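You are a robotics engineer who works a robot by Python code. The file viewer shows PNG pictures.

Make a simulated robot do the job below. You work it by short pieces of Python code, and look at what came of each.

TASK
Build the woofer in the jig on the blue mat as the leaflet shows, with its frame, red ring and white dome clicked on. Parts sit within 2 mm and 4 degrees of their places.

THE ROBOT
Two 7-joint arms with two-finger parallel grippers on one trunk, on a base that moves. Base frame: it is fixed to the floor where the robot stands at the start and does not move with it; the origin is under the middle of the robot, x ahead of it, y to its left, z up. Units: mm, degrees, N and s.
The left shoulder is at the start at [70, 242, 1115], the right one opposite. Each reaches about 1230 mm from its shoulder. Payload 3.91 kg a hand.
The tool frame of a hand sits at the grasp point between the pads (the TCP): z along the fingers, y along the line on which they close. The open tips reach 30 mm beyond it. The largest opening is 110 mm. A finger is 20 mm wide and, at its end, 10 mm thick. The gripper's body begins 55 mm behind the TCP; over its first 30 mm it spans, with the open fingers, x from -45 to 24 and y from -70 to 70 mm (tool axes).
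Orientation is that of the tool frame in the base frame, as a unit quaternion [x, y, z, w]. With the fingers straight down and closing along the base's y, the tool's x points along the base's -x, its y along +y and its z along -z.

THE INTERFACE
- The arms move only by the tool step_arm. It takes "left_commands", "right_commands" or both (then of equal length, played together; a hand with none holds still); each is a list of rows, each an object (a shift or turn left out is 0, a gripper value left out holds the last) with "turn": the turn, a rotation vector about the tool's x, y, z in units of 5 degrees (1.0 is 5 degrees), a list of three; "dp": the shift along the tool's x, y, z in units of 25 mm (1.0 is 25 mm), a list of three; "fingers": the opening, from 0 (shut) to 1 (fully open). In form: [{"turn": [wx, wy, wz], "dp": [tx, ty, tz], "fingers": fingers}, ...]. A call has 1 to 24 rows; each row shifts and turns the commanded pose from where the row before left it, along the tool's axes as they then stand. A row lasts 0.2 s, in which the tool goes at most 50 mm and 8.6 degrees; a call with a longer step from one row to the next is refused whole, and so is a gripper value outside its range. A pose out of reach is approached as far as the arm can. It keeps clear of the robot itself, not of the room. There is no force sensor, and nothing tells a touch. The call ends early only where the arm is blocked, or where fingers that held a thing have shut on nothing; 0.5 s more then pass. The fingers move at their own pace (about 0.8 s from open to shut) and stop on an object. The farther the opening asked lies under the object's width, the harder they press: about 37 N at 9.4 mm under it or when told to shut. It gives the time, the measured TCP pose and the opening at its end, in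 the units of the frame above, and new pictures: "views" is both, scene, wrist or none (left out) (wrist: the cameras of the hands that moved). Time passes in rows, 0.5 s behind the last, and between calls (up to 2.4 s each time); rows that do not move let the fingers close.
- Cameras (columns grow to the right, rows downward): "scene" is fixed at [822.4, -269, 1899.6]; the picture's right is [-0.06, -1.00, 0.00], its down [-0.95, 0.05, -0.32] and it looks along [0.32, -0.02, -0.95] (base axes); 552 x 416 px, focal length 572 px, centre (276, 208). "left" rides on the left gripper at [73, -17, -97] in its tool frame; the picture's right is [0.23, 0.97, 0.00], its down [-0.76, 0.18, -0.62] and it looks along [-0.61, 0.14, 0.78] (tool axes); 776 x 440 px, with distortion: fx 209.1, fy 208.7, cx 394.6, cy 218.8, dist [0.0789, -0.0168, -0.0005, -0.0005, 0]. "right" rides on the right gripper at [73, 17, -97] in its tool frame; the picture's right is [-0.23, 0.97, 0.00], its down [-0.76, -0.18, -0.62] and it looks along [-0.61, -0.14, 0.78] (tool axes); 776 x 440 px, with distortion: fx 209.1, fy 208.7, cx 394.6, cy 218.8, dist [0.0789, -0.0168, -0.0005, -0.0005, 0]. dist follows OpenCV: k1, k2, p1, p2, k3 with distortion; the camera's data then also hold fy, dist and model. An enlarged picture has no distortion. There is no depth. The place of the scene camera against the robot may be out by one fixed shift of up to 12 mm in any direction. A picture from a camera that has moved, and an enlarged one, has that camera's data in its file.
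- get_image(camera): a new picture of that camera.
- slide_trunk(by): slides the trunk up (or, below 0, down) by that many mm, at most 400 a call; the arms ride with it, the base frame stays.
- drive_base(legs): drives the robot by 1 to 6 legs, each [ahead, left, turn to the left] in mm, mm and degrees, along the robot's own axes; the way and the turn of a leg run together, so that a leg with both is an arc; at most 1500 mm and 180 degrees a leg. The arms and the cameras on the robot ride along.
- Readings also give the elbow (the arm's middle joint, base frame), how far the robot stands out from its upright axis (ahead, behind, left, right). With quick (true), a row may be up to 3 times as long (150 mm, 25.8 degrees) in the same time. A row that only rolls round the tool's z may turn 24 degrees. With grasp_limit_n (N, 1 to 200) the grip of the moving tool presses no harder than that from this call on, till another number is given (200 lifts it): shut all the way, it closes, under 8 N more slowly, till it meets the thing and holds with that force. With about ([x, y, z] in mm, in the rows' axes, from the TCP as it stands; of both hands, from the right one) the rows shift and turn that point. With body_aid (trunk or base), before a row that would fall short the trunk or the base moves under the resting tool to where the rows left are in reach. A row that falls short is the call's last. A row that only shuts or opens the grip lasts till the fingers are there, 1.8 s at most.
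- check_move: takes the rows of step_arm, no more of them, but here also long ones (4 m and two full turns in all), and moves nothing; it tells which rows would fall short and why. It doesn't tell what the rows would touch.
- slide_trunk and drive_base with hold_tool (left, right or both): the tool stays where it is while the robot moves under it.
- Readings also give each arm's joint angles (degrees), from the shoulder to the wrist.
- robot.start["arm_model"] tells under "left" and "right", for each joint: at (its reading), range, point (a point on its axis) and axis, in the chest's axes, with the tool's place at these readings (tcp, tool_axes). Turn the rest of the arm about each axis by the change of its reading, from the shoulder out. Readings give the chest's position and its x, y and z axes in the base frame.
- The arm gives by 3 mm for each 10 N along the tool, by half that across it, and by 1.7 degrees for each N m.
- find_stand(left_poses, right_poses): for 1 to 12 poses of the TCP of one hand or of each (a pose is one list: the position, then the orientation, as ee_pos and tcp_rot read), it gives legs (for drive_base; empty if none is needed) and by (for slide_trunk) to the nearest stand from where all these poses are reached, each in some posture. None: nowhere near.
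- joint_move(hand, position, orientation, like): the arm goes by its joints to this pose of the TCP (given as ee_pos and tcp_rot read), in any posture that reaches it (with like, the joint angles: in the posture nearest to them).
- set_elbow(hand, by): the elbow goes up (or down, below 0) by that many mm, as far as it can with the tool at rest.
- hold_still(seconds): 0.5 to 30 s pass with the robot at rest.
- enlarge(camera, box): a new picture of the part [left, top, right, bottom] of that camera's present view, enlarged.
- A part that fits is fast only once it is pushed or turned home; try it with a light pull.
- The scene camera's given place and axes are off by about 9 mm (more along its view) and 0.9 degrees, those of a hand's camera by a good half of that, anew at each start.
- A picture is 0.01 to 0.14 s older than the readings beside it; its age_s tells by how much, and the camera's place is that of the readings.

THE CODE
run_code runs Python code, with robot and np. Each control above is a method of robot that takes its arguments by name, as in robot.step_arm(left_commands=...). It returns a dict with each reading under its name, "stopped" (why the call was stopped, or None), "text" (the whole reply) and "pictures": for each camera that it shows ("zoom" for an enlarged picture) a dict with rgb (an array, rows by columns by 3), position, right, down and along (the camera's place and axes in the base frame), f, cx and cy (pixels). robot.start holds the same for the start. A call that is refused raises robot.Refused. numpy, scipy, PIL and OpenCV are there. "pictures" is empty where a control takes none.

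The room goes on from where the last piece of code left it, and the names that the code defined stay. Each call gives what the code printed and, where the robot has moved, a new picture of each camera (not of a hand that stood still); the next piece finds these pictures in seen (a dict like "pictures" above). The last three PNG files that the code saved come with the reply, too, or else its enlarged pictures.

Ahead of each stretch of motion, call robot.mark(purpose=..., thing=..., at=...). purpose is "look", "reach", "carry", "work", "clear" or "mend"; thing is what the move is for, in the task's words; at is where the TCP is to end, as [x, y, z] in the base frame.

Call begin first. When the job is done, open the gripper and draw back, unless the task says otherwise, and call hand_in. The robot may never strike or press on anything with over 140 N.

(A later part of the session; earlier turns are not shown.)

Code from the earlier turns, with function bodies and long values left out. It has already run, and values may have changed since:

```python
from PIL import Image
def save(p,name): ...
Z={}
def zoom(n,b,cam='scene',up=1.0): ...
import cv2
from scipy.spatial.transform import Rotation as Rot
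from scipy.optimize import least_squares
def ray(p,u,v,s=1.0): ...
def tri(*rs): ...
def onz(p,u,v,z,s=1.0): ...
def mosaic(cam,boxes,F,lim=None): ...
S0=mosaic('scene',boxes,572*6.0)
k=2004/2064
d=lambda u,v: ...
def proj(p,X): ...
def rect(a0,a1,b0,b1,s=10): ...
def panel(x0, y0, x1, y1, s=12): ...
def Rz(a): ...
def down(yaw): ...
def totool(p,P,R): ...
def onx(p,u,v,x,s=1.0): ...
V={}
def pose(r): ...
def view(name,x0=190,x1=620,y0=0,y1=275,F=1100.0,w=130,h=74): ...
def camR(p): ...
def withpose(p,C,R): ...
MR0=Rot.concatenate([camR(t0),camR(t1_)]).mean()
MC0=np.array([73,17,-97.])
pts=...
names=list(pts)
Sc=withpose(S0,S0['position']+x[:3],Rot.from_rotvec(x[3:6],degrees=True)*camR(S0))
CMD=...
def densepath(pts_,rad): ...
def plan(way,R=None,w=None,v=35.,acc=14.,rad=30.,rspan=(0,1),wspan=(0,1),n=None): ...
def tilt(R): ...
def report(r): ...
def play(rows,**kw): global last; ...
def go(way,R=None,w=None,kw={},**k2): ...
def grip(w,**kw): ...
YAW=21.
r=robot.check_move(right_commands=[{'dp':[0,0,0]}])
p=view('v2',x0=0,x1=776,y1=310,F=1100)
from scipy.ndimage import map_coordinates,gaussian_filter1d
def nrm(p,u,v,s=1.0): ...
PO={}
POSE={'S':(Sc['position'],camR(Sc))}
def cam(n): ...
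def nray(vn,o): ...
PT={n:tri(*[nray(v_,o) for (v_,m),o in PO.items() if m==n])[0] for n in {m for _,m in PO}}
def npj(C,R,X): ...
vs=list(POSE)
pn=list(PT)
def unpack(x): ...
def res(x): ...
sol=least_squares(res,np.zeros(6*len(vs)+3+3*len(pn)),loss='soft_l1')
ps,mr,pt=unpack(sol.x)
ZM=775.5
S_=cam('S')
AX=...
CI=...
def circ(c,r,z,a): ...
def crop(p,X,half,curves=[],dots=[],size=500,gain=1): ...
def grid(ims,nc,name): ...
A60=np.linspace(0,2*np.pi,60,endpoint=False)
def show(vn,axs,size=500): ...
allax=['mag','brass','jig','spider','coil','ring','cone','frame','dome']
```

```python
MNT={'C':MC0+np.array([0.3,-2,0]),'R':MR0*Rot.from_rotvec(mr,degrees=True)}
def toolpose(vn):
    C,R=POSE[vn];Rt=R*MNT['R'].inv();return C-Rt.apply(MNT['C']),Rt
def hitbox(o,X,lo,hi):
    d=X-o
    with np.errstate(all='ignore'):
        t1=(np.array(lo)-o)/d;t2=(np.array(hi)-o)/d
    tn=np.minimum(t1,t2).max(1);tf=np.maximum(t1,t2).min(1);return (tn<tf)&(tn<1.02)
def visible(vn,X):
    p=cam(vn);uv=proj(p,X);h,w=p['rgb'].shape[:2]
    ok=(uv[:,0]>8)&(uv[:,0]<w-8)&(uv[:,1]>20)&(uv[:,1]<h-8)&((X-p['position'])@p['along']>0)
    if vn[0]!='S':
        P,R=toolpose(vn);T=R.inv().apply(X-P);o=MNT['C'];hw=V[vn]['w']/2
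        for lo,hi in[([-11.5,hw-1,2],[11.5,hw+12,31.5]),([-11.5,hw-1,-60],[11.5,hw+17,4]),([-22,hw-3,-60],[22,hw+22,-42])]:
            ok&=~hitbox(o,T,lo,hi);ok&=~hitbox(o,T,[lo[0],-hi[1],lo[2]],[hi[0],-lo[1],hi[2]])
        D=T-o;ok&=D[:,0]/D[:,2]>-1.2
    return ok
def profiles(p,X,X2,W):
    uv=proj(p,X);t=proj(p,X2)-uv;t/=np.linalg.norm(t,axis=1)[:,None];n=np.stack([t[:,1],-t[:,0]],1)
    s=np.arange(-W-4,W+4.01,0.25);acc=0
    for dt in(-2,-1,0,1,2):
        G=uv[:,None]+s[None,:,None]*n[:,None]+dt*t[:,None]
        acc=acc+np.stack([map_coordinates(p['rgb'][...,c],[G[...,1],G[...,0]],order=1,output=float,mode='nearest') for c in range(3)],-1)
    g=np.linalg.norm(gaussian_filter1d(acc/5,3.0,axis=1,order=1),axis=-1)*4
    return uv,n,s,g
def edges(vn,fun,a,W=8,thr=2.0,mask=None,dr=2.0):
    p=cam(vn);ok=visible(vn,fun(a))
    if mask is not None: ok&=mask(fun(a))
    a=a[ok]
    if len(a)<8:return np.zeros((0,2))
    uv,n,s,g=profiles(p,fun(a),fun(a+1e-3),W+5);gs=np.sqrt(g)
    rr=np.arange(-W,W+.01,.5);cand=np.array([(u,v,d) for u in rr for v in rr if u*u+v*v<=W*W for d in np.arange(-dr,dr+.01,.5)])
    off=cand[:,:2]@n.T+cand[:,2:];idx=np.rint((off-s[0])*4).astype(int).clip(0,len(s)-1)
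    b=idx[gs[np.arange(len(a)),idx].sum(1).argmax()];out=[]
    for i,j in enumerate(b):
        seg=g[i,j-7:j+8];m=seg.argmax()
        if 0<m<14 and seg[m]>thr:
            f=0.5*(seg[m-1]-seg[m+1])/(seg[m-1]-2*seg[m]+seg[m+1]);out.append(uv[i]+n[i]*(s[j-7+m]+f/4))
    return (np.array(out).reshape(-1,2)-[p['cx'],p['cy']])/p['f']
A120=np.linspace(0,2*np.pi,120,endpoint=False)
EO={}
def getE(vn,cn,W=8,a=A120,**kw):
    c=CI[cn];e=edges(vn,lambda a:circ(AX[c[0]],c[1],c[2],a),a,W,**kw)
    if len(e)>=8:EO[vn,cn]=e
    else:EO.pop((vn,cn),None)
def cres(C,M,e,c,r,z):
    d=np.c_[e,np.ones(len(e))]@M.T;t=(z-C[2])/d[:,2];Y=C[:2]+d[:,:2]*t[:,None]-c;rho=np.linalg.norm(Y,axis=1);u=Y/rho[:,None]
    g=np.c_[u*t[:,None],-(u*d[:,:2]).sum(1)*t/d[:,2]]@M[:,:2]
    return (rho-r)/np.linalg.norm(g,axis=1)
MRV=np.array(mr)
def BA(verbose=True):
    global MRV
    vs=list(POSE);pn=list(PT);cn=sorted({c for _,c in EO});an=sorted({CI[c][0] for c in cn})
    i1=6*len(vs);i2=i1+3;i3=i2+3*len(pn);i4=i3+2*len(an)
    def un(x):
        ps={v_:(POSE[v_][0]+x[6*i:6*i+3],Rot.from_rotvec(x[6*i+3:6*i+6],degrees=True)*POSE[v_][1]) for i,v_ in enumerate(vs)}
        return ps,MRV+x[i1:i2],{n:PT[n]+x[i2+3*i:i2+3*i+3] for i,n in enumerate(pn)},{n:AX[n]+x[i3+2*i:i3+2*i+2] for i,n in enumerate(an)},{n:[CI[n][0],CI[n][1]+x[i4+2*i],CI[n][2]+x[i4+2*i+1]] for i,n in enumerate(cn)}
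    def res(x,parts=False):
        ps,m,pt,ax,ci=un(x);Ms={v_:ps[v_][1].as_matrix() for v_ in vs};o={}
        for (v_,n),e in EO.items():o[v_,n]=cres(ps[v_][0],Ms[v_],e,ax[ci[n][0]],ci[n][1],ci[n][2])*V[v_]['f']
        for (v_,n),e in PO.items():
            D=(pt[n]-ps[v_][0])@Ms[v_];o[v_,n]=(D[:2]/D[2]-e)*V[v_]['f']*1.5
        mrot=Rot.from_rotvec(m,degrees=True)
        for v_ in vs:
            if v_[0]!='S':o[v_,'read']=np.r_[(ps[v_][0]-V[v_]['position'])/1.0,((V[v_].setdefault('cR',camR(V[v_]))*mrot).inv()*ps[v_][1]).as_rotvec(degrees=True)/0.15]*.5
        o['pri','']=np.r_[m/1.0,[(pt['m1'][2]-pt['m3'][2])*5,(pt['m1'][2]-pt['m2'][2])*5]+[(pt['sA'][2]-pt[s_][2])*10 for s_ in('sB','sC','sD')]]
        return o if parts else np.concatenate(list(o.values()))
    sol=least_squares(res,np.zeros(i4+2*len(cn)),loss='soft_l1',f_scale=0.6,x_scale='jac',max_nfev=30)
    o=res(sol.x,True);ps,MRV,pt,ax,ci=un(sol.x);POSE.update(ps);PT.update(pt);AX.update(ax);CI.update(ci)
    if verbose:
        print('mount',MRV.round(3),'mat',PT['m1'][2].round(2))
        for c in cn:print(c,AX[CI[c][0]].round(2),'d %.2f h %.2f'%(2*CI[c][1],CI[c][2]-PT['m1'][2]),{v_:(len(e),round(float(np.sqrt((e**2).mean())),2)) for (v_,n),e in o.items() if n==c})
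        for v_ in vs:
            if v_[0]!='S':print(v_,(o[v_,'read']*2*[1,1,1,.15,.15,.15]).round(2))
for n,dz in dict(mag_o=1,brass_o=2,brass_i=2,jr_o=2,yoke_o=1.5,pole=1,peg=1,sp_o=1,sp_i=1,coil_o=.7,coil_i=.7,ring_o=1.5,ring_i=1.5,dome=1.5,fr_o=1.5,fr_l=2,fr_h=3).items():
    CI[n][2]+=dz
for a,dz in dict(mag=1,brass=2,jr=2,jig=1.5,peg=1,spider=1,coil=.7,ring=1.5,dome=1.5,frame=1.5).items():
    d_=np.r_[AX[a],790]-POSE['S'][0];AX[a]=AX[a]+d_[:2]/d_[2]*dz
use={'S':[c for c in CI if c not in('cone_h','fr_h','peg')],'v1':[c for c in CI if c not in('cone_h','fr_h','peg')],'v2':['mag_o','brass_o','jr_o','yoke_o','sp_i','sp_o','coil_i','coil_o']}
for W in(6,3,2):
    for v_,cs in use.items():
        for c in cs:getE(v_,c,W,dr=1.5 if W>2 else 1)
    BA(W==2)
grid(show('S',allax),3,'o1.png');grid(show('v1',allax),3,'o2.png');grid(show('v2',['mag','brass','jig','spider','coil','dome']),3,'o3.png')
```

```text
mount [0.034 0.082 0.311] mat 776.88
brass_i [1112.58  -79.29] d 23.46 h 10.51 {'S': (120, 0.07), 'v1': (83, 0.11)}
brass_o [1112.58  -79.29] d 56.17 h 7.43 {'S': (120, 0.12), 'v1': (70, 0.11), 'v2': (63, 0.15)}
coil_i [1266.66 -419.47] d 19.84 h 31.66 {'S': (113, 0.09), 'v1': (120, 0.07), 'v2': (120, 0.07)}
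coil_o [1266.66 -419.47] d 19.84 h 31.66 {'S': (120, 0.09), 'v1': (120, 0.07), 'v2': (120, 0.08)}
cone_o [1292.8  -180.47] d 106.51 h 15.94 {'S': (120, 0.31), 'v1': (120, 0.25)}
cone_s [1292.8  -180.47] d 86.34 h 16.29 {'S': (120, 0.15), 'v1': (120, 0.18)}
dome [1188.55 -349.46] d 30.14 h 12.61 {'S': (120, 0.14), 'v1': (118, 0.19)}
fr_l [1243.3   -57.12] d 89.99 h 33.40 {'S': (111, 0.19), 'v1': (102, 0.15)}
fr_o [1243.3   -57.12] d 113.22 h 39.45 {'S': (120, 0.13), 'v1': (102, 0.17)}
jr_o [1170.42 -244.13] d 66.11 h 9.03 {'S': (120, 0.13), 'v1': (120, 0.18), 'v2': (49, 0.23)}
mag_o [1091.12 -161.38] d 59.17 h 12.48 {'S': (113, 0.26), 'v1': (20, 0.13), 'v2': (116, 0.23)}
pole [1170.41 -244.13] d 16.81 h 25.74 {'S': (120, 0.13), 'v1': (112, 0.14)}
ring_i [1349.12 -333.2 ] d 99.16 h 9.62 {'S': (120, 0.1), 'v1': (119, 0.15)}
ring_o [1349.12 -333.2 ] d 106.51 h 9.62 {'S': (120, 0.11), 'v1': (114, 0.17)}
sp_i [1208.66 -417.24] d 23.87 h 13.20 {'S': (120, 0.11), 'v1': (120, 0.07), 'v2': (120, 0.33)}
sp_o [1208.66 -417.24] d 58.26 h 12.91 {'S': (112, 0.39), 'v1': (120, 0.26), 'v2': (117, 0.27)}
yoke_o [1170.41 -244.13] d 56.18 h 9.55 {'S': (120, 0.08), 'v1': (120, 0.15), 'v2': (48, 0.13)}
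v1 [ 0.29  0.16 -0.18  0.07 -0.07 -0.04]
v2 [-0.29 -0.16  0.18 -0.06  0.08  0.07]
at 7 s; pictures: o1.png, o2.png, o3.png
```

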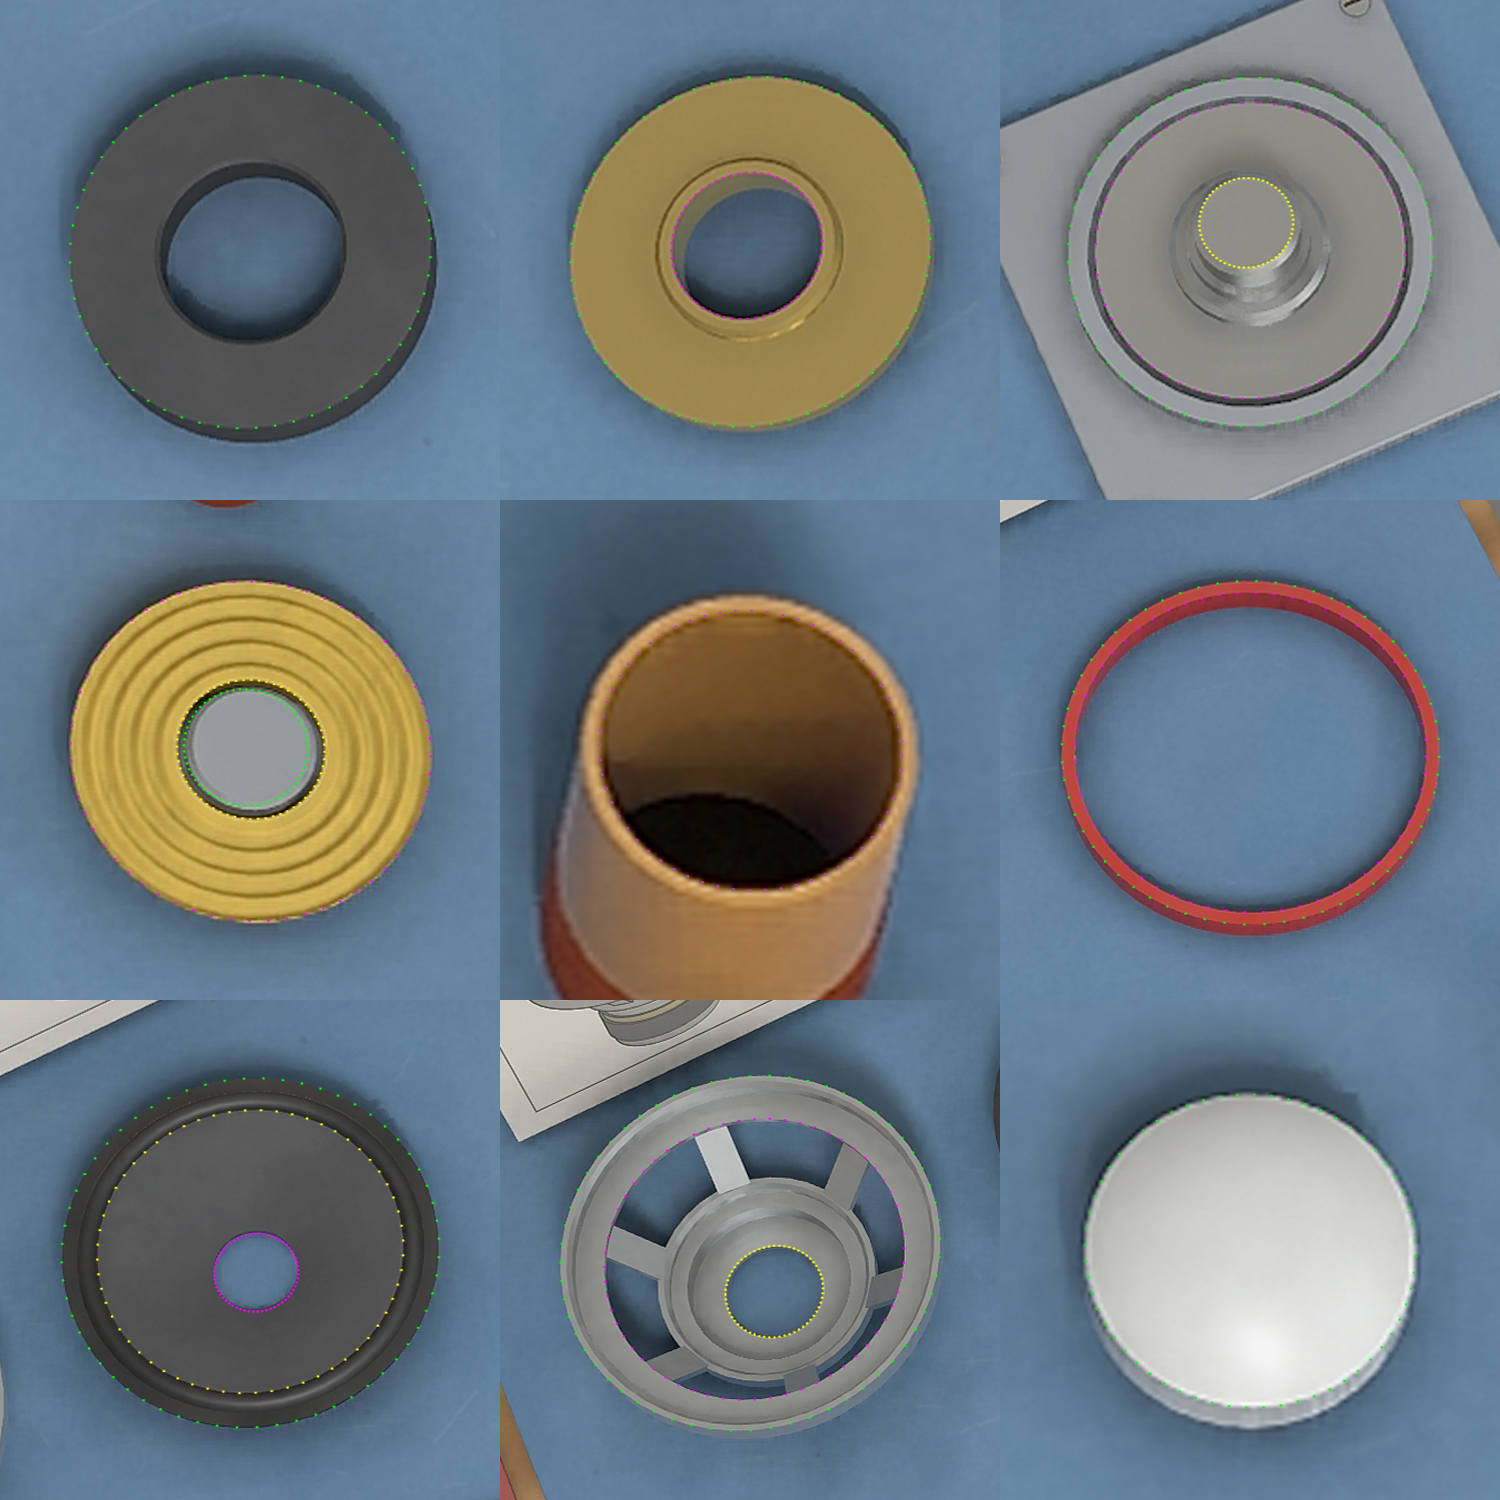

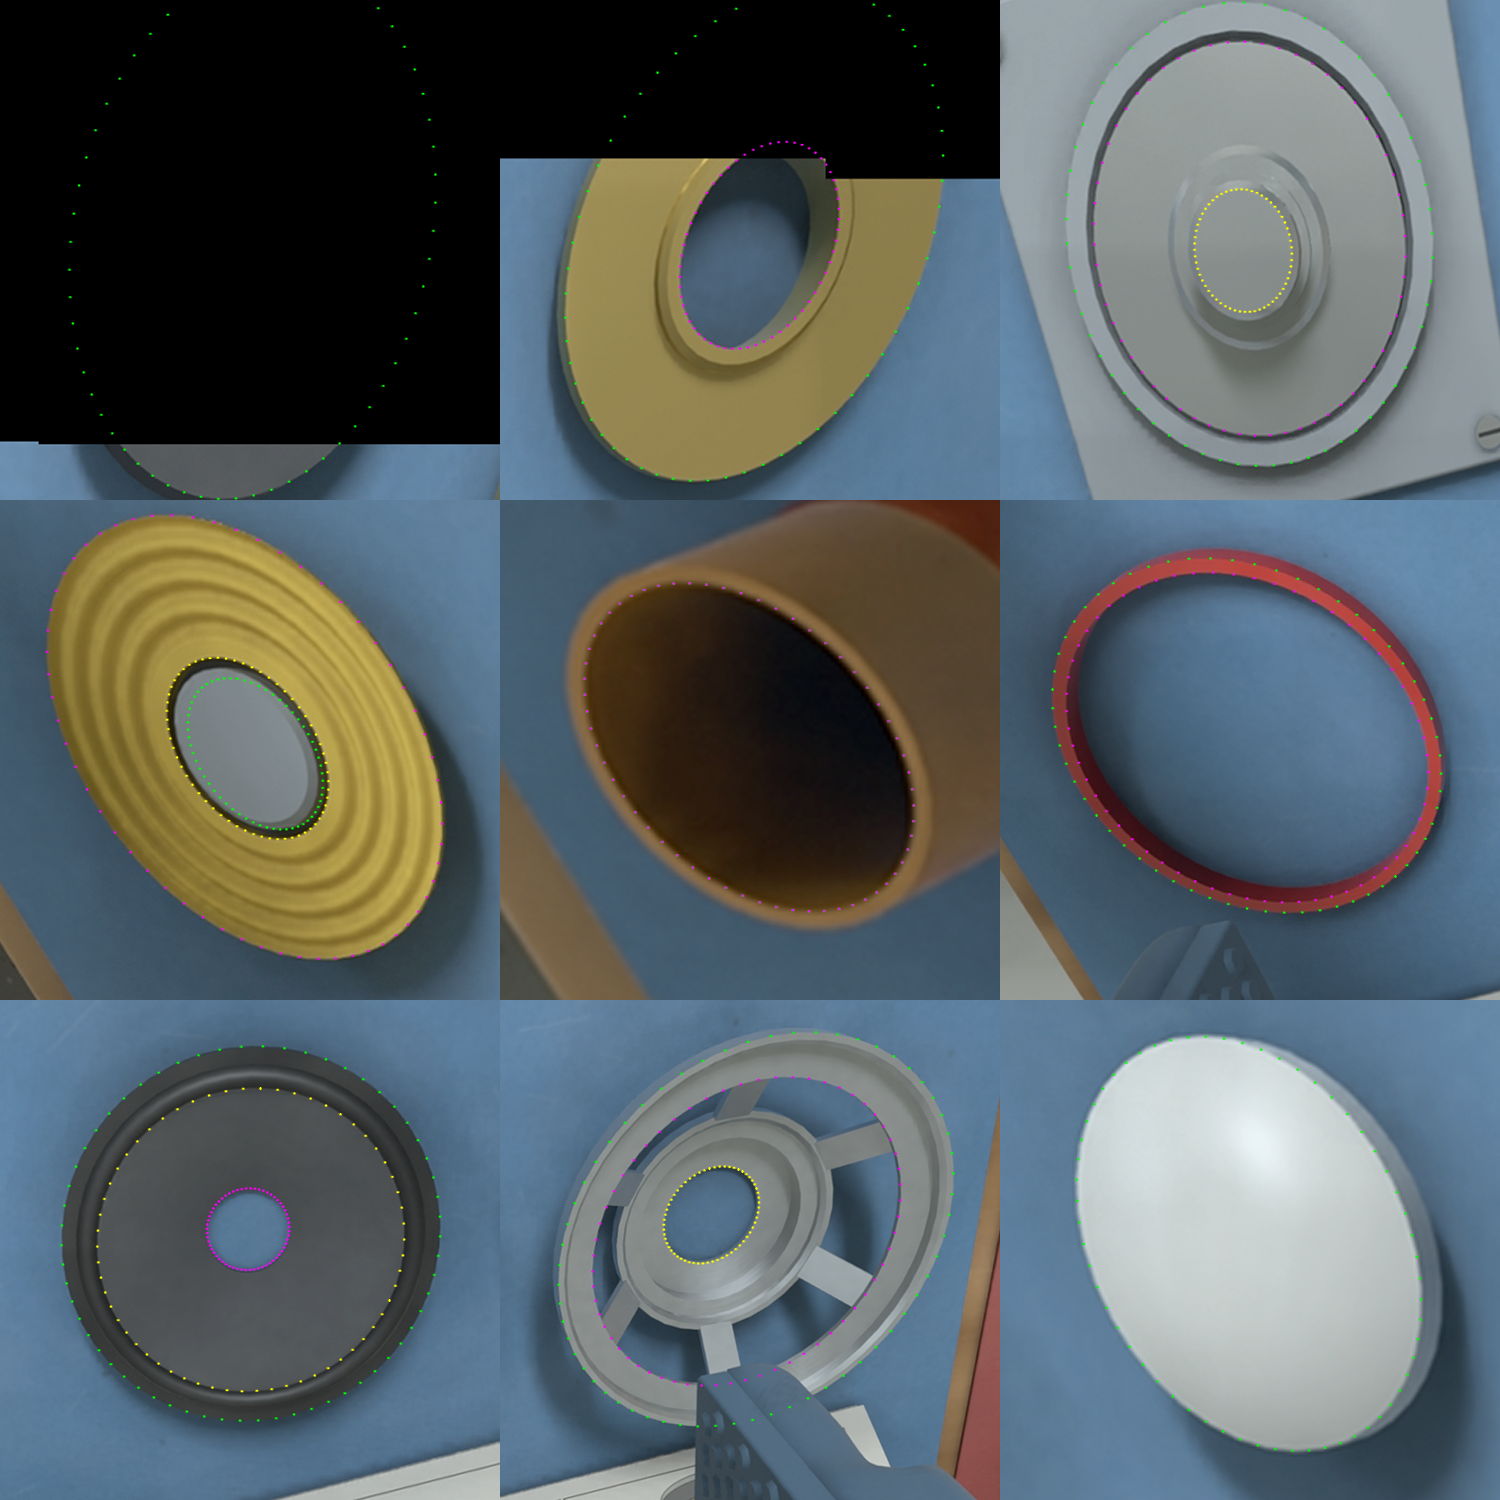

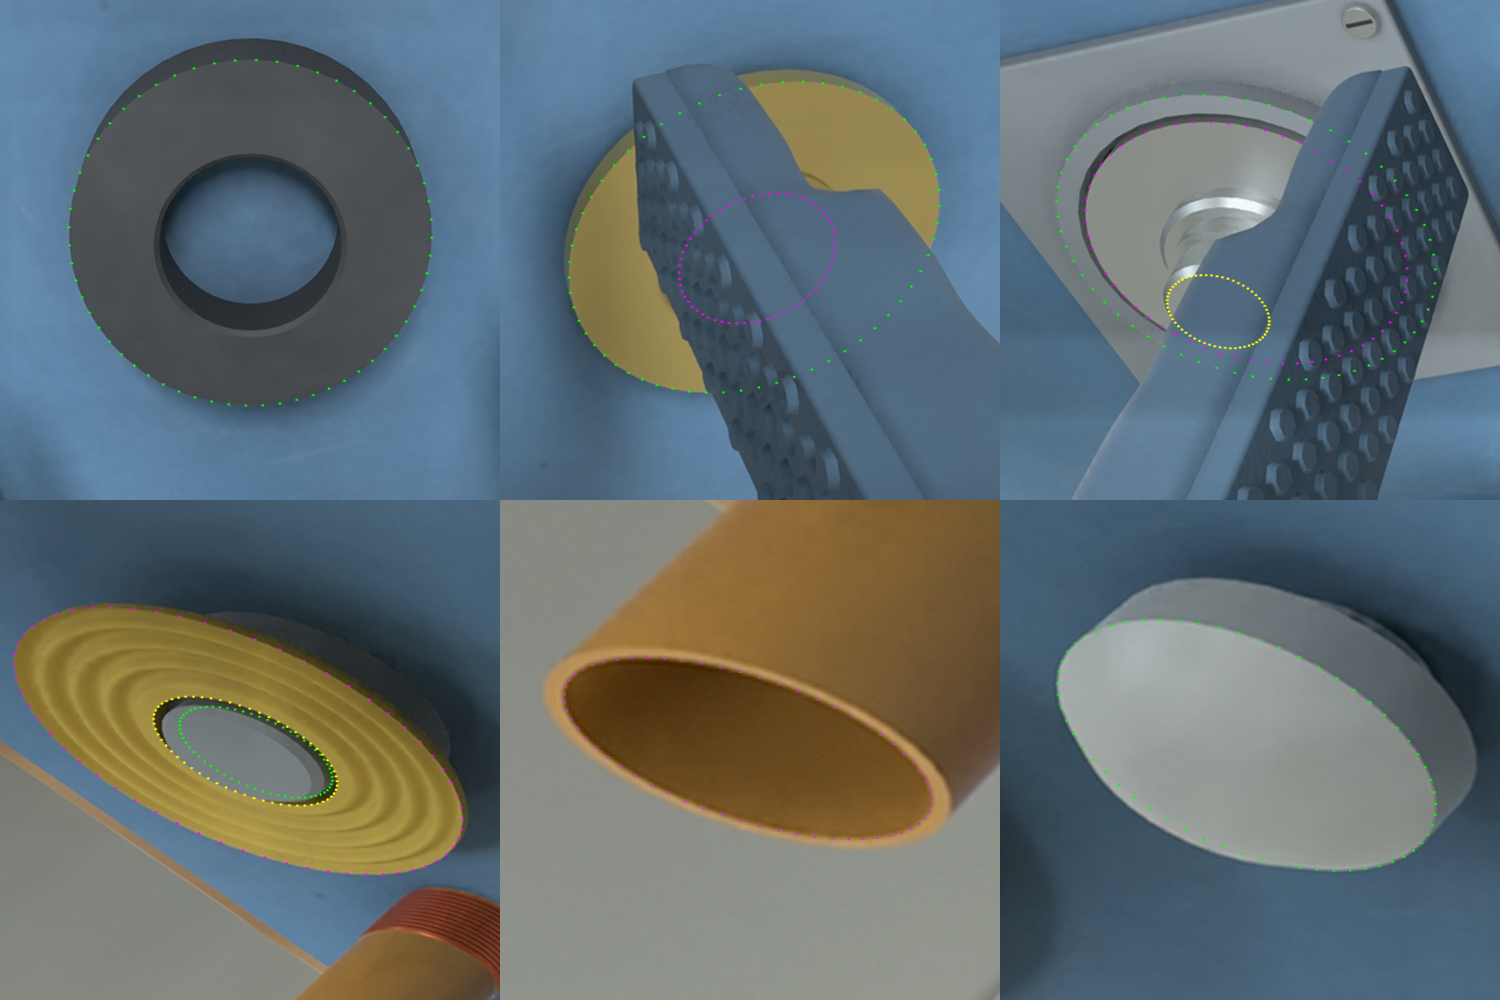

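```python
for v_ in('S','v1','v2'):EO.pop((v_,'coil_o'),None)
del CI['coil_o'],CI['peg']
MNT['R']=MR0*Rot.from_rotvec(MRV,degrees=True);MNT['C']=MC0+np.array([1.2,-2.1,0])
def tcam(vn): return withpose(V[vn],MNT['C'],MNT['R'])
ims=[]
for vn in('v1','v2'):
    for sg in(-1,1):
        y=sg*(V[vn]['w']/2+1)
        ims.append(crop(tcam(vn),[0,y,26],16,[np.array([[9.6,y,30],[-9.6,y,30]])],size=700,gain=1.6))
grid(ims,2,'o1.png')
```

```text
at 7 s; pictures: o1.png
```

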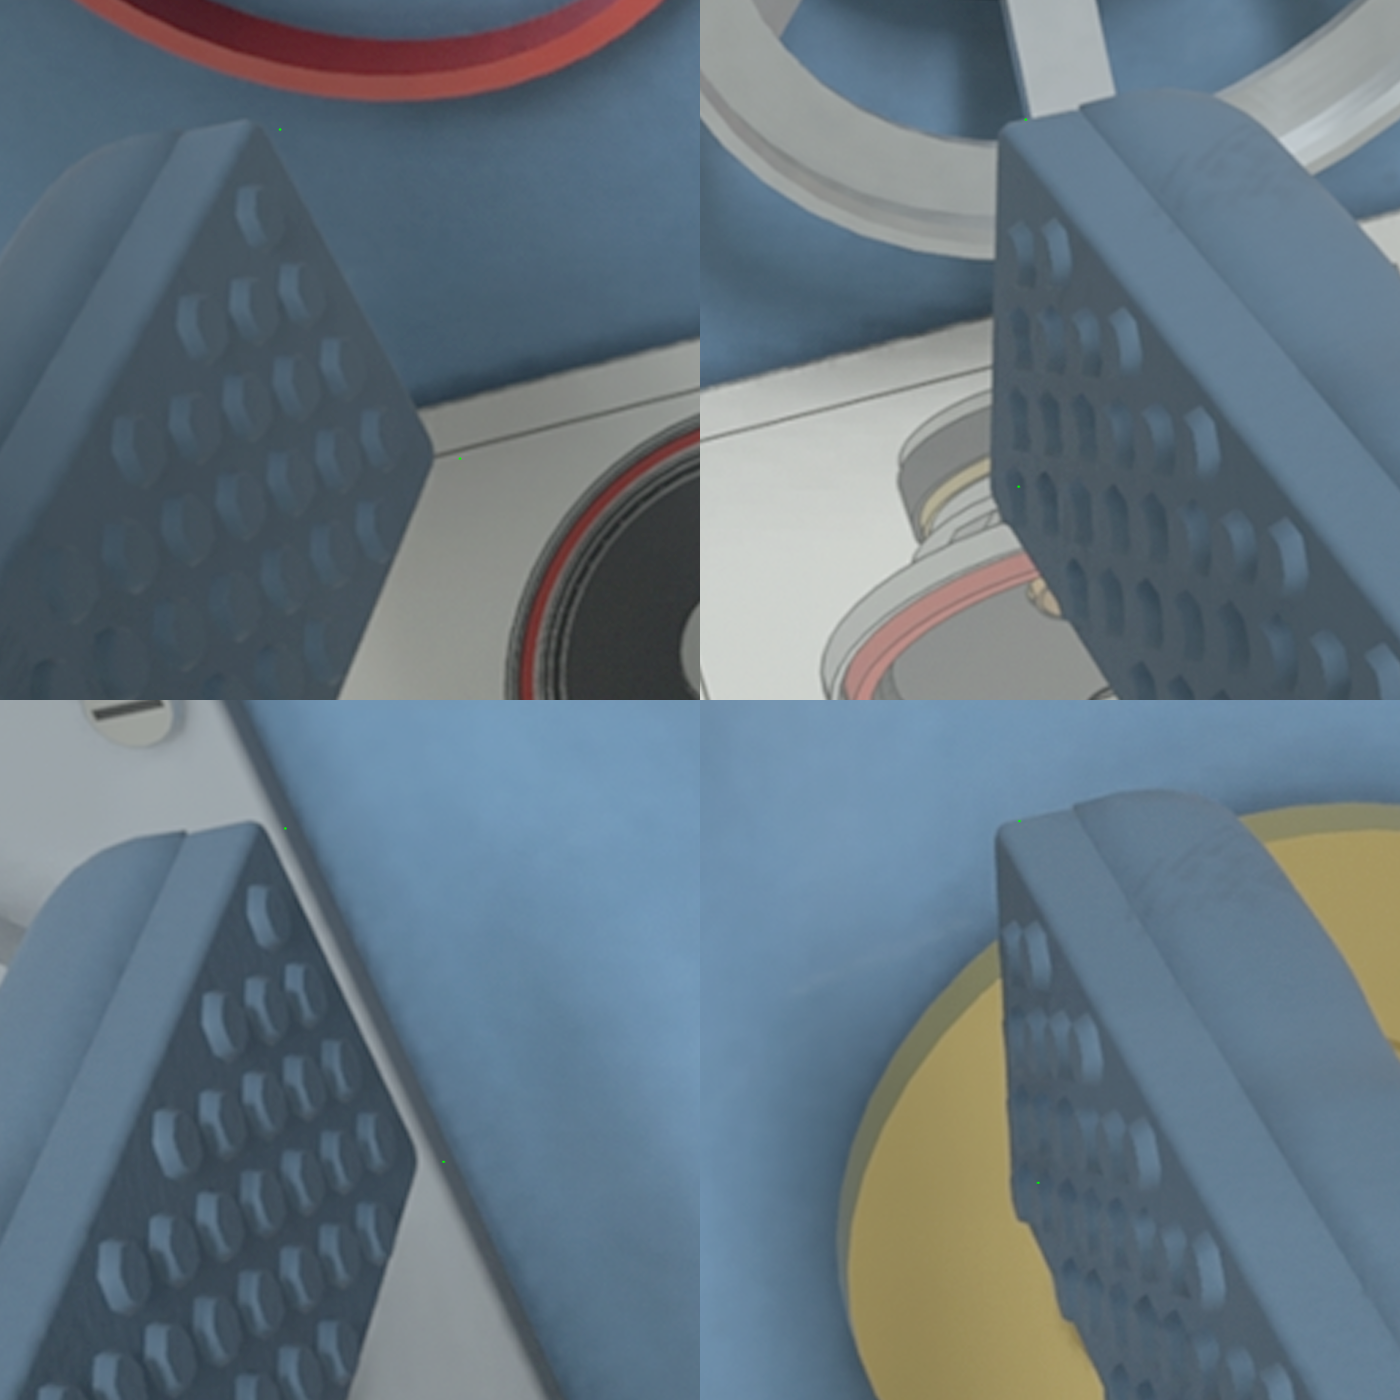

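```python
def uncrop(p,X,half,size,u,v):
    c=proj(p,np.array(X));h=half*p['f']/((np.array(X)-p['position'])@p['along']);s=size/(2*h)
    return (np.array([u,v])-size/2)/s+c
FO=[]
for vn,sg,cs in[('v1',-1,[(254,118),(436,452),(183,131)]),('v1',1,[(299,124),(291,497),(380,106)]),('v2',-1,[(262,120),(418,458),(186,131)]),('v2',1,[(295,127),(312,498),(373,107)])]:
    for j,c in enumerate(cs):
        u=uncrop(tcam(vn),[0,sg*(V[vn]['w']/2+1),26],16,700,*c);FO.append((V[vn]['w'],sg,j,nrm(V[vn],*u)))
def res(x):
    R=Rot.from_rotvec(x[7:10],degrees=True)*MNT['R'];o=[]
    for w,sg,j,e in FO:
        X=[[x[3],sg*(w/2+x[4]),30],[-x[3],sg*(w/2+x[4]),30],[x[5],sg*(w/2+x[6]),30]][j]
        o.append((npj(x[:3],R,np.array(X))-e)*1100/0.5)
    return np.concatenate(o+[x[7:10]/0.1])
sol=least_squares(res,np.r_[MNT['C'],9.6,1,10,4,0,0,0]);print(sol.x.round(2),sol.fun.round(1),np.sqrt(np.diag(np.linalg.inv(sol.jac.T@sol.jac))).round(2))
```

```text
[ 7.426e+01  1.602e+01 -9.732e+01  9.780e+00  1.030e+00  9.920e+00
  4.520e+00  1.900e-01  2.000e-02 -3.500e-01] [ 0.4  0.1  0.5  1.2 -0.7 -0.3  0.3  1.8  0.6  1.3 -0.2  0.6 -1.4 -0.5
  1.5  0.8  0.2  0.5 -1.  -1.1  0.2 -3.9 -0.3 -0.6  1.9  0.2 -3.5] [0.3  0.25 0.36 0.04 0.13 0.05 0.14 0.08 0.1  0.04]
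at 7 s; pictures: none, as the robot has not moved
```

```python
FP=sol.x[:7].copy()
def readP(vn):
    Rt=V[vn].setdefault('cR',camR(V[vn]))*MR0.inv();return V[vn]['position']-Rt.apply(MC0),Rt
def BA(verbose=True):
    global MRV,FP
    vs=list(POSE);pn=list(PT);cn=sorted({c for _,c in EO});an=sorted({CI[c][0] for c in cn})
    i1=6*len(vs);i2=i1+10;i3=i2+3*len(pn);i4=i3+2*len(an)
    RD={v_:readP(v_) for v_ in vs if v_[0]!='S'}
    def un(x):
        ps={v_:(POSE[v_][0]+x[6*i:6*i+3],Rot.from_rotvec(x[6*i+3:6*i+6],degrees=True)*POSE[v_][1]) for i,v_ in enumerate(vs)}
        return ps,MRV+x[i1:i1+3],FP+x[i1+3:i2],{n:PT[n]+x[i2+3*i:i2+3*i+3] for i,n in enumerate(pn)},{n:AX[n]+x[i3+2*i:i3+2*i+2] for i,n in enumerate(an)},{n:[CI[n][0],CI[n][1]+x[i4+2*i],CI[n][2]+x[i4+2*i+1]] for i,n in enumerate(cn)}
    def res(x,parts=False):
        ps,m,fp,pt,ax,ci=un(x);Ms={v_:ps[v_][1].as_matrix() for v_ in vs};o={}
        for (v_,n),e in EO.items():o[v_,n]=cres(ps[v_][0],Ms[v_],e,ax[ci[n][0]],ci[n][1],ci[n][2])*V[v_]['f']
        for (v_,n),e in PO.items():
            D=(pt[n]-ps[v_][0])@Ms[v_];o[v_,n]=(D[:2]/D[2]-e)*V[v_]['f']*1.0
        mrot=MR0*Rot.from_rotvec(m,degrees=True)
        for v_ in RD:
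            Rt=ps[v_][1]*mrot.inv();o[v_,'read']=np.r_[(ps[v_][0]-Rt.apply(fp[:3])-RD[v_][0])/1.0,(Rt*RD[v_][1].inv()).as_rotvec(degrees=True)/0.15]*.5
        X=np.array([[[fp[3],sg*(w/2+fp[4]),30],[-fp[3],sg*(w/2+fp[4]),30],[fp[5],sg*(w/2+fp[6]),30]][j] for w,sg,j,e in FO])
        o['fing','']=((npj(fp[:3],mrot,X)-np.array([f[3] for f in FO]))*1100).ravel()
        o['pri','']=np.r_[m/1.0,[(pt['m1'][2]-pt['m3'][2])*5,(pt['m1'][2]-pt['m2'][2])*5]+[(pt['sA'][2]-pt[s_][2])*10 for s_ in('sB','sC','sD')]]
        return o if parts else np.concatenate(list(o.values()))
    sol=least_squares(res,np.zeros(i4+2*len(cn)),loss='soft_l1',f_scale=0.6,x_scale='jac',max_nfev=20)
    o=res(sol.x,True);ps,MRV,FP,pt,ax,ci=un(sol.x);POSE.update(ps);PT.update(pt);AX.update(ax);CI.update(ci)
    MNT['C']=FP[:3];MNT['R']=MR0*Rot.from_rotvec(MRV,degrees=True)
    if verbose:
        print('mount',MRV.round(3),FP.round(2),'mat',PT['m1'][2].round(2))
        for c in cn:print(c,AX[CI[c][0]].round(2),'d %.2f h %.2f'%(2*CI[c][1],CI[c][2]-PT['m1'][2]),{v_:(len(e),round(float(np.sqrt((e**2).mean())),2)) for (v_,n),e in o.items() if n==c and np.sqrt((e**2).mean())>.45})
        for v_ in RD:print(v_,toolpose(v_)[0].round(2),tilt(toolpose(v_)[1]),'minus reading',(o[v_,'read']*2*[1,1,1,.15,.15,.15]).round(2))
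np.set_printoptions(suppress=True,linewidth=160)
BA()
```

```text
mount [ 0.035  0.305 -0.056] [ 74.32  15.59 -97.44   9.74   1.05   9.9    4.54] mat 777.05
brass_i [1111.05  -80.9 ] d 23.48 h 10.56 {}
brass_o [1111.05  -80.9 ] d 56.22 h 7.48 {}
coil_i [1267.74 -420.24] d 19.85 h 31.68 {}
cone_o [1292.15 -180.85] d 106.60 h 15.99 {}
cone_s [1292.15 -180.85] d 86.41 h 16.34 {}
dome [1189.06 -350.72] d 30.16 h 12.65 {}
fr_l [1241.71  -57.77] d 90.07 h 33.47 {}
fr_o [1241.71  -57.77] d 113.31 h 39.52 {}
jr_o [1170.14 -245.45] d 66.17 h 9.06 {}
mag_o [1090.18 -163.21] d 59.22 h 12.53 {}
pole [1170.13 -245.45] d 16.82 h 25.80 {}
ring_i [1349.63 -333.29] d 99.24 h 9.67 {}
ring_o [1349.63 -333.29] d 106.59 h 9.66 {}
sp_i [1209.68 -418.43] d 23.89 h 13.22 {}
sp_o [1209.68 -418.43] d 58.31 h 12.93 {}
yoke_o [1170.13 -245.45] d 56.23 h 9.58 {}
v1 [1237.16 -206.55 1054.15] [21.05  0.12  0.07] minus reading [ 0.42  0.51 -0.2  -0.04  0.06 -0.02]
v2 [1091.6  -161.57  861.93] [21.01 -0.03 -0.17] minus reading [-0.42 -0.51  0.2   0.18 -0.04 -0.02]
at 7 s; pictures: none, as the robot has not moved
```

```python
def sync(vn,rot=True):
    P,R=toolpose(vn);print('visual - cmd',(P-CMD['P']).round(2),(R*CMD['R'].inv()).as_rotvec(degrees=True).round(2));CMD['P']=P
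    if rot:CMD['R']=R
sync('v2')
ZM=777.5
T=[*AX['mag'],ZM+32.5]
robot.mark(purpose="reach",thing="black magnet ring",at=list(map(float,T)))
go([[T[0],T[1],T[2]+25],T],down(YAW),v=20,acc=9)
grip(0,grasp_limit_n=25)
p=view('v3',x0=150,x1=640,y0=40);
def small(p,name,s=.5):Image.fromarray(p['rgb']).resize((int(p['rgb'].shape[1]*s),int(p['rgb'].shape[0]*s)),Image.LANCZOS).save(name)
small(p,'o1.png')
```

```text
visual - cmd [-0.4   1.43 -0.07] [-0.17 -0.03  0.01]
5 rows t 8.9 stop None P [1089.1 -163.2  820.9] err [-1.1  0.  10.9] zyx [21.2   0.57  1.18] w 81.8 elbow [819.0, -592.6, 1053.4] q [43.3, 81.8, -52.1, 124.8, 81.0, -85.5, 41.0] chest [400.5, 73.4, 1112.7]
t 13.2 stop None P [1090.  -164.3  822.3] err [-0.2 -1.1 12.3] zyx [20.98 -0.15 -0.2 ] w 0.1 elbow [821.8, -589.3, 1055.1] q [43.4, 81.5, -52.1, 125.1, 79.7, -86.6, 41.6] chest [400.2, 73.9, 1112.5]
v3 20 (1203, 2459, 3) [1090.  -164.3  822.3] cam in tool [ 72.41  17.97 -95.37] [-0.2254  0.9742 -0.0032] [-0.6086 -0.1382  0.7815]
at 13 s; pictures: scene, right, o1.png
```

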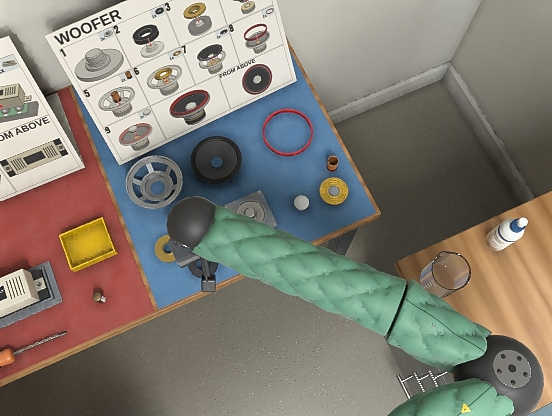

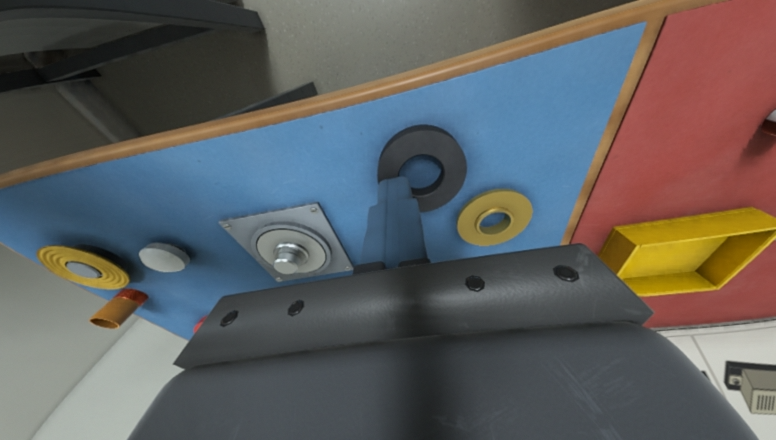

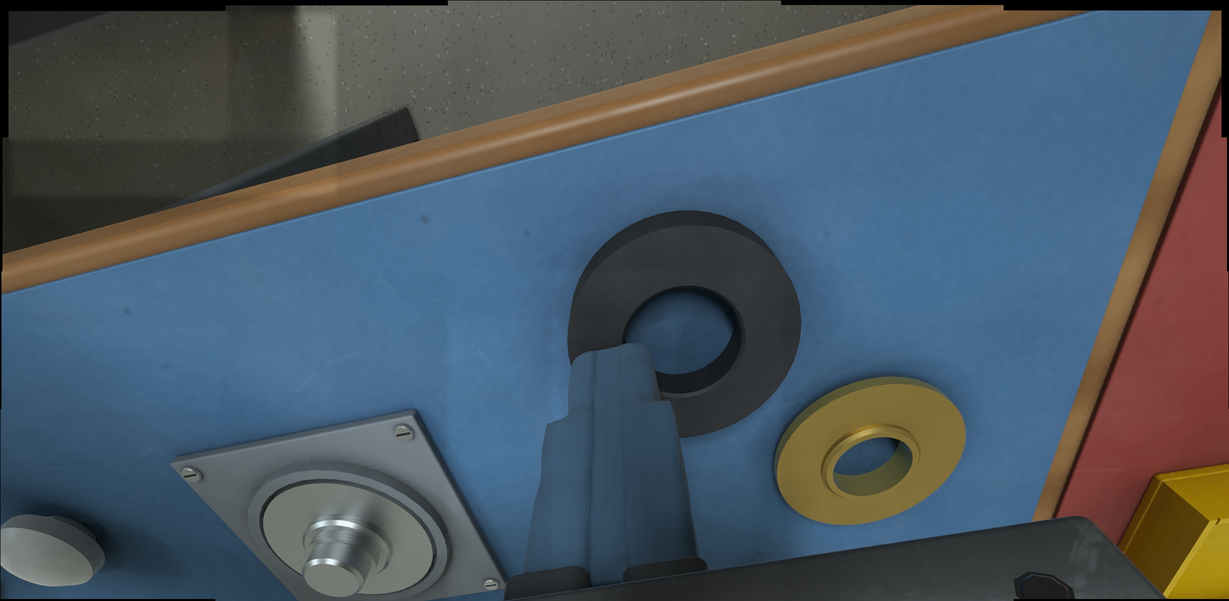

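```python
def initpose(vn,P=None,R=None):
    Pr,Rr=readP(vn);P=Pr if P is None else P;R=Rr if R is None else R
    POSE[vn]=(P+R.apply(MNT['C']),R*MNT['R'])
def locate(vn,cs,Ws=(14,5,2),masks={},init=True):
    if init:initpose(vn)
    Pr,Rr=readP(vn)
    for W in Ws:
        for c in cs:getE(vn,c,W,dr=1.0,mask=masks.get(c,masks.get('all')))
        C0,Rc=POSE[vn]
        def res(x,parts=False):
            C=C0+x[:3];R=Rot.from_rotvec(x[3:],degrees=True)*Rc;M=R.as_matrix();Rt=R*MNT['R'].inv()
            o={c:cres(C,M,EO[vn,c],AX[CI[c][0]],CI[c][1],CI[c][2])*V[vn]['f'] for c in cs if (vn,c) in EO}
            o['r']=np.r_[(C-Rt.apply(MNT['C'])-Pr)/1.,(Rt*Rr.inv()).as_rotvec(degrees=True)/.15]*(1 if W<3 else 4)
            return o if parts else np.concatenate(list(o.values()))
        x=least_squares(res,np.zeros(6),loss='soft_l1',f_scale=.5).x
        x=least_squares(res,x,loss='cauchy',f_scale=.7).x
        POSE[vn]=(C0+x[:3],Rot.from_rotvec(x[3:],degrees=True)*Rc)
    P,R=toolpose(vn)
    print(vn,'tool',P.round(2),tilt(R),'minus cam reading',(P-Pr).round(2),(R*Rr.inv()).as_rotvec(degrees=True).round(2),'minus reading',(P-V[vn]['P']).round(2),{c:(len(e),round(float(np.median(np.abs(e))),2)) for c,e in res(x,True).items()})
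locate('v3',['brass_o','brass_i','jr_o','yoke_o','pole'])
c3=cam('v3');pp=np.array([onz(c3,u,v,CI['mag_o'][2],.5) for u,v in[(690,225),(800,320),(690,436),(569,335),(770,252)]])
cm=least_squares(lambda c:np.linalg.norm(pp[:,:2]-c,axis=1)-29.6,AX['mag']).x;print(cm,cm-AX['mag'],down(YAW).inv().apply([*(cm-AX['mag']),0]))
AX['mag2']=cm;CI['mag2_o']=['mag2',*CI['mag_o'][1:]];getE('v3','mag2_o',5)
BA()
keep=dict(CMD);CMD['P'],CMD['R']=toolpose('v2');print([np.round(np.array(r_['dp'])*25,1).tolist() for r_ in plan([[T[0],T[1],T[2]+25],T],down(YAW),v=20,acc=9)[0]]);CMD.update(keep)
grid(show('v3',['mag2','brass','jig']),3,'o1.png');zoom('o2',[135,200,265,298],up=2);
```

```text
v3 tool [1090.15 -163.46  819.86] [21.07 -0.17 -0.08] minus cam reading [-0.23 -0.68 -0.98] [-0.07  0.1   0.03] minus reading [ 0.15  0.84 -2.44] {'brass_o': (120, 0.11), 'brass_i': (120, 0.15), 'jr_o': (78, 0.25), 'yoke_o': (107, 0.2), 'pole': (119, 0.3), 'r': (6, 0.55)}
[1077.51780275 -148.08249709] [-12.66143526  15.12766181] [ 6.39919898 18.66034156  0.        ]
mount [ 0.058  0.292 -0.06 ] [ 74.26  15.62 -97.47   9.74   1.05   9.89   4.54] mat 777.89
brass_i [1111.07  -80.85] d 23.46 h 10.55 {}
brass_o [1111.07  -80.85] d 56.11 h 7.53 {}
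coil_i [1267.31 -419.5 ] d 19.81 h 31.62 {}
cone_o [1291.76 -180.63] d 106.37 h 15.97 {}
cone_s [1291.76 -180.63] d 86.23 h 16.32 {}
dome [1188.83 -350.11] d 30.10 h 12.63 {}
fr_l [1241.47  -57.8 ] d 89.87 h 33.42 {}
fr_o [1241.47  -57.8 ] d 113.07 h 39.46 {}
jr_o [1169.99 -245.06] d 66.03 h 9.06 {}
mag2_o [1073.16 -149.92] d 54.78 h 21.74 {}
mag_o [1090.23 -162.97] d 59.09 h 12.52 {}
pole [1169.98 -245.05] d 16.79 h 25.65 {}
ring_i [1349.07 -332.77] d 99.03 h 9.65 {}
ring_o [1349.07 -332.77] d 106.37 h 9.65 {}
sp_i [1209.38 -417.68] d 23.84 h 13.20 {}
sp_o [1209.38 -417.68] d 58.19 h 12.90 {}
yoke_o [1169.98 -245.05] d 56.12 h 9.58 {}
v1 [1237.01 -206.25 1054.2 ] [21.03  0.09  0.08] minus reading [ 0.28  0.81 -0.15 -0.02  0.04 -0.03]
v2 [1091.79 -161.32  862.4 ] [21.   -0.06 -0.15] minus reading [-0.23 -0.26  0.67  0.2  -0.06 -0.03]
v3 [1090.34 -163.22  820.37] [21.06 -0.21 -0.04] minus reading [-0.04 -0.44 -0.47 -0.03  0.05  0.02]
[[0.4, -0.2, 5.5], [0.9, -0.5, 13.4], [0.7, -0.3, 17.6], [0.1, -0.1, 11.9], [-0.0, 0.0, 4.0]]
at 13 s; pictures: o1.png, o2.png
```

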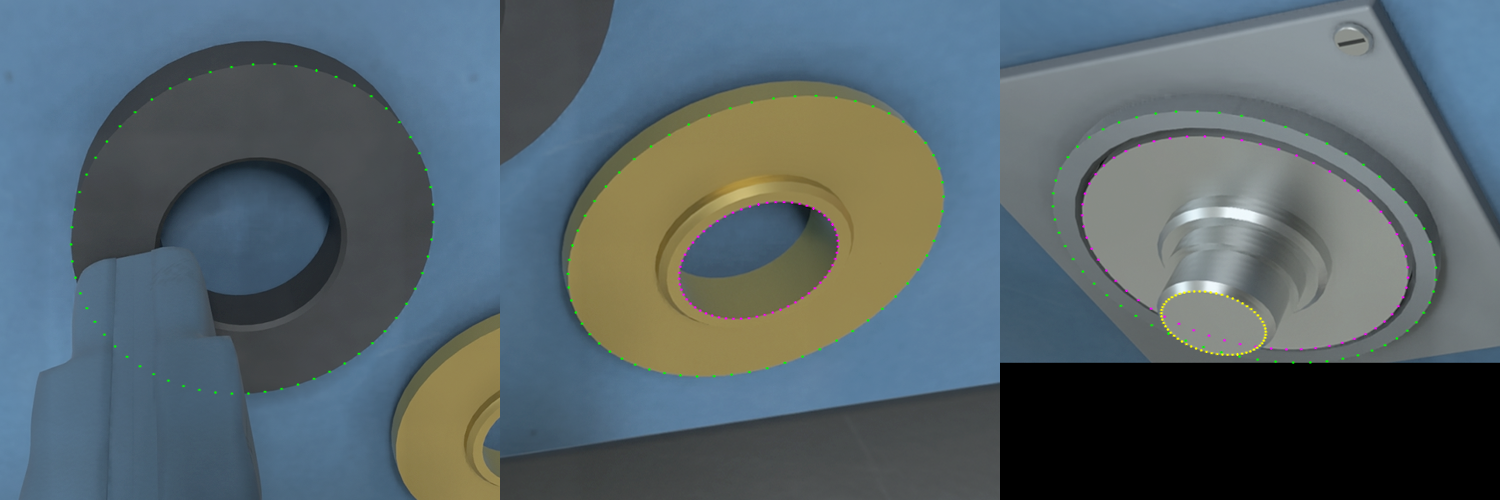

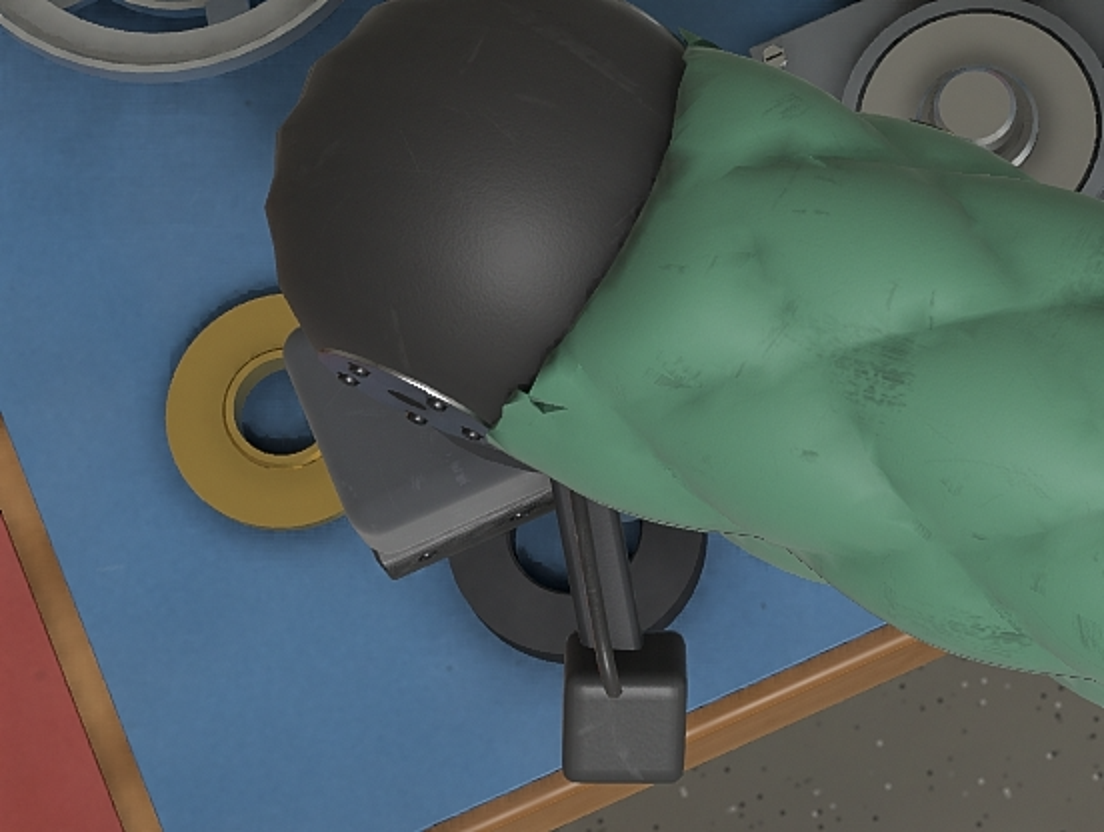

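```python
def fitxy(vn,cns,Ws=(5,2),mask=None,freez=False):
    a=CI[cns[0]][0]
    for W in Ws:
        for c in cns:getE(vn,c,W,mask=mask,dr=1.0)
        C,R=POSE[vn];M=R.as_matrix();cc=[c for c in cns if (vn,c) in EO]
        f=lambda x:np.concatenate([cres(C,M,EO[vn,c],x[:2],CI[c][1],CI[c][2]+(x[2] if freez else 0))*V[vn]['f'] for c in cc])
        s=least_squares(f,np.r_[AX[a],0] if freez else AX[a],loss='soft_l1',f_scale=.5);AX[a]=s.x[:2]
        if freez:
            for c in cns:CI[c][2]+=s.x[2]
    print(a,AX[a].round(2),[round(CI[c][2],2) for c in cns],len(s.fun),np.median(np.abs(s.fun)).round(2))
CI['mag2_o']=['mag2',*CI['mag_o'][1:]];AX['mag2']=cm;fitxy('v3',['mag2_o']);del EO['v3','mag2_o']
ZM=778.3
sync('v3');P=CMD['P']
T=[*AX['mag2'],P[2]+22]
robot.mark(purpose="mend",thing="black magnet ring",at=[float(T[0]),float(T[1]),811.])
go([P+[0,0,22],T],down(YAW),88,v=12,acc=8,rad=10,wspan=(.4,.8))
p=view('v4',x0=150,x1=640,y0=40);locate('v4',['brass_o','brass_i','jr_o','yoke_o','pole','mag2_o']);del EO['v4','mag2_o'];sync('v4')
```

```text
mag2 [1077.72 -147.94] [np.float64(790.41)] 84 0.16
visual - cmd [ 0.16 -0.01 10.37] [-0.04 -0.21  0.06]
5 rows t 14.7 stop None P [1075.9 -147.9  834.7] err [-1.8  0.  -7.7] zyx [21.09  0.23 -0.04] w 88.2 elbow [828.7, -588.7, 1046.9] q [44.3, 80.8, -51.2, 127.4, 80.6, -88.7, 44.3] chest [403.0, 73.0, 1113.0]
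v4 20 (1203, 2459, 3) [1075.9 -147.9  834.7] cam in tool [ 72.85  16.98 -97.2 ] [-0.2276  0.9737 -0.0009] [-0.6069 -0.1412  0.7822]
v4 tool [1076.89 -147.58  834.17] [21.08  0.16  0.07] minus cam reading [ 0.73  0.29 -0.82] [ 0.07 -0.01  0.05] minus reading [ 0.99  0.32 -0.53] {'brass_o': (69, 0.08), 'brass_i': (85, 0.08), 'jr_o': (40, 0.16), 'yoke_o': (47, 0.07), 'mag2_o': (117, 0.12), 'r': (6, 0.42)}
visual - cmd [-0.83  0.37 -8.2 ] [0.07 0.16 0.08]
at 15 s; pictures: scene, right, 172_zoom.png, 173_zoom.png, 174_zoom.png
```

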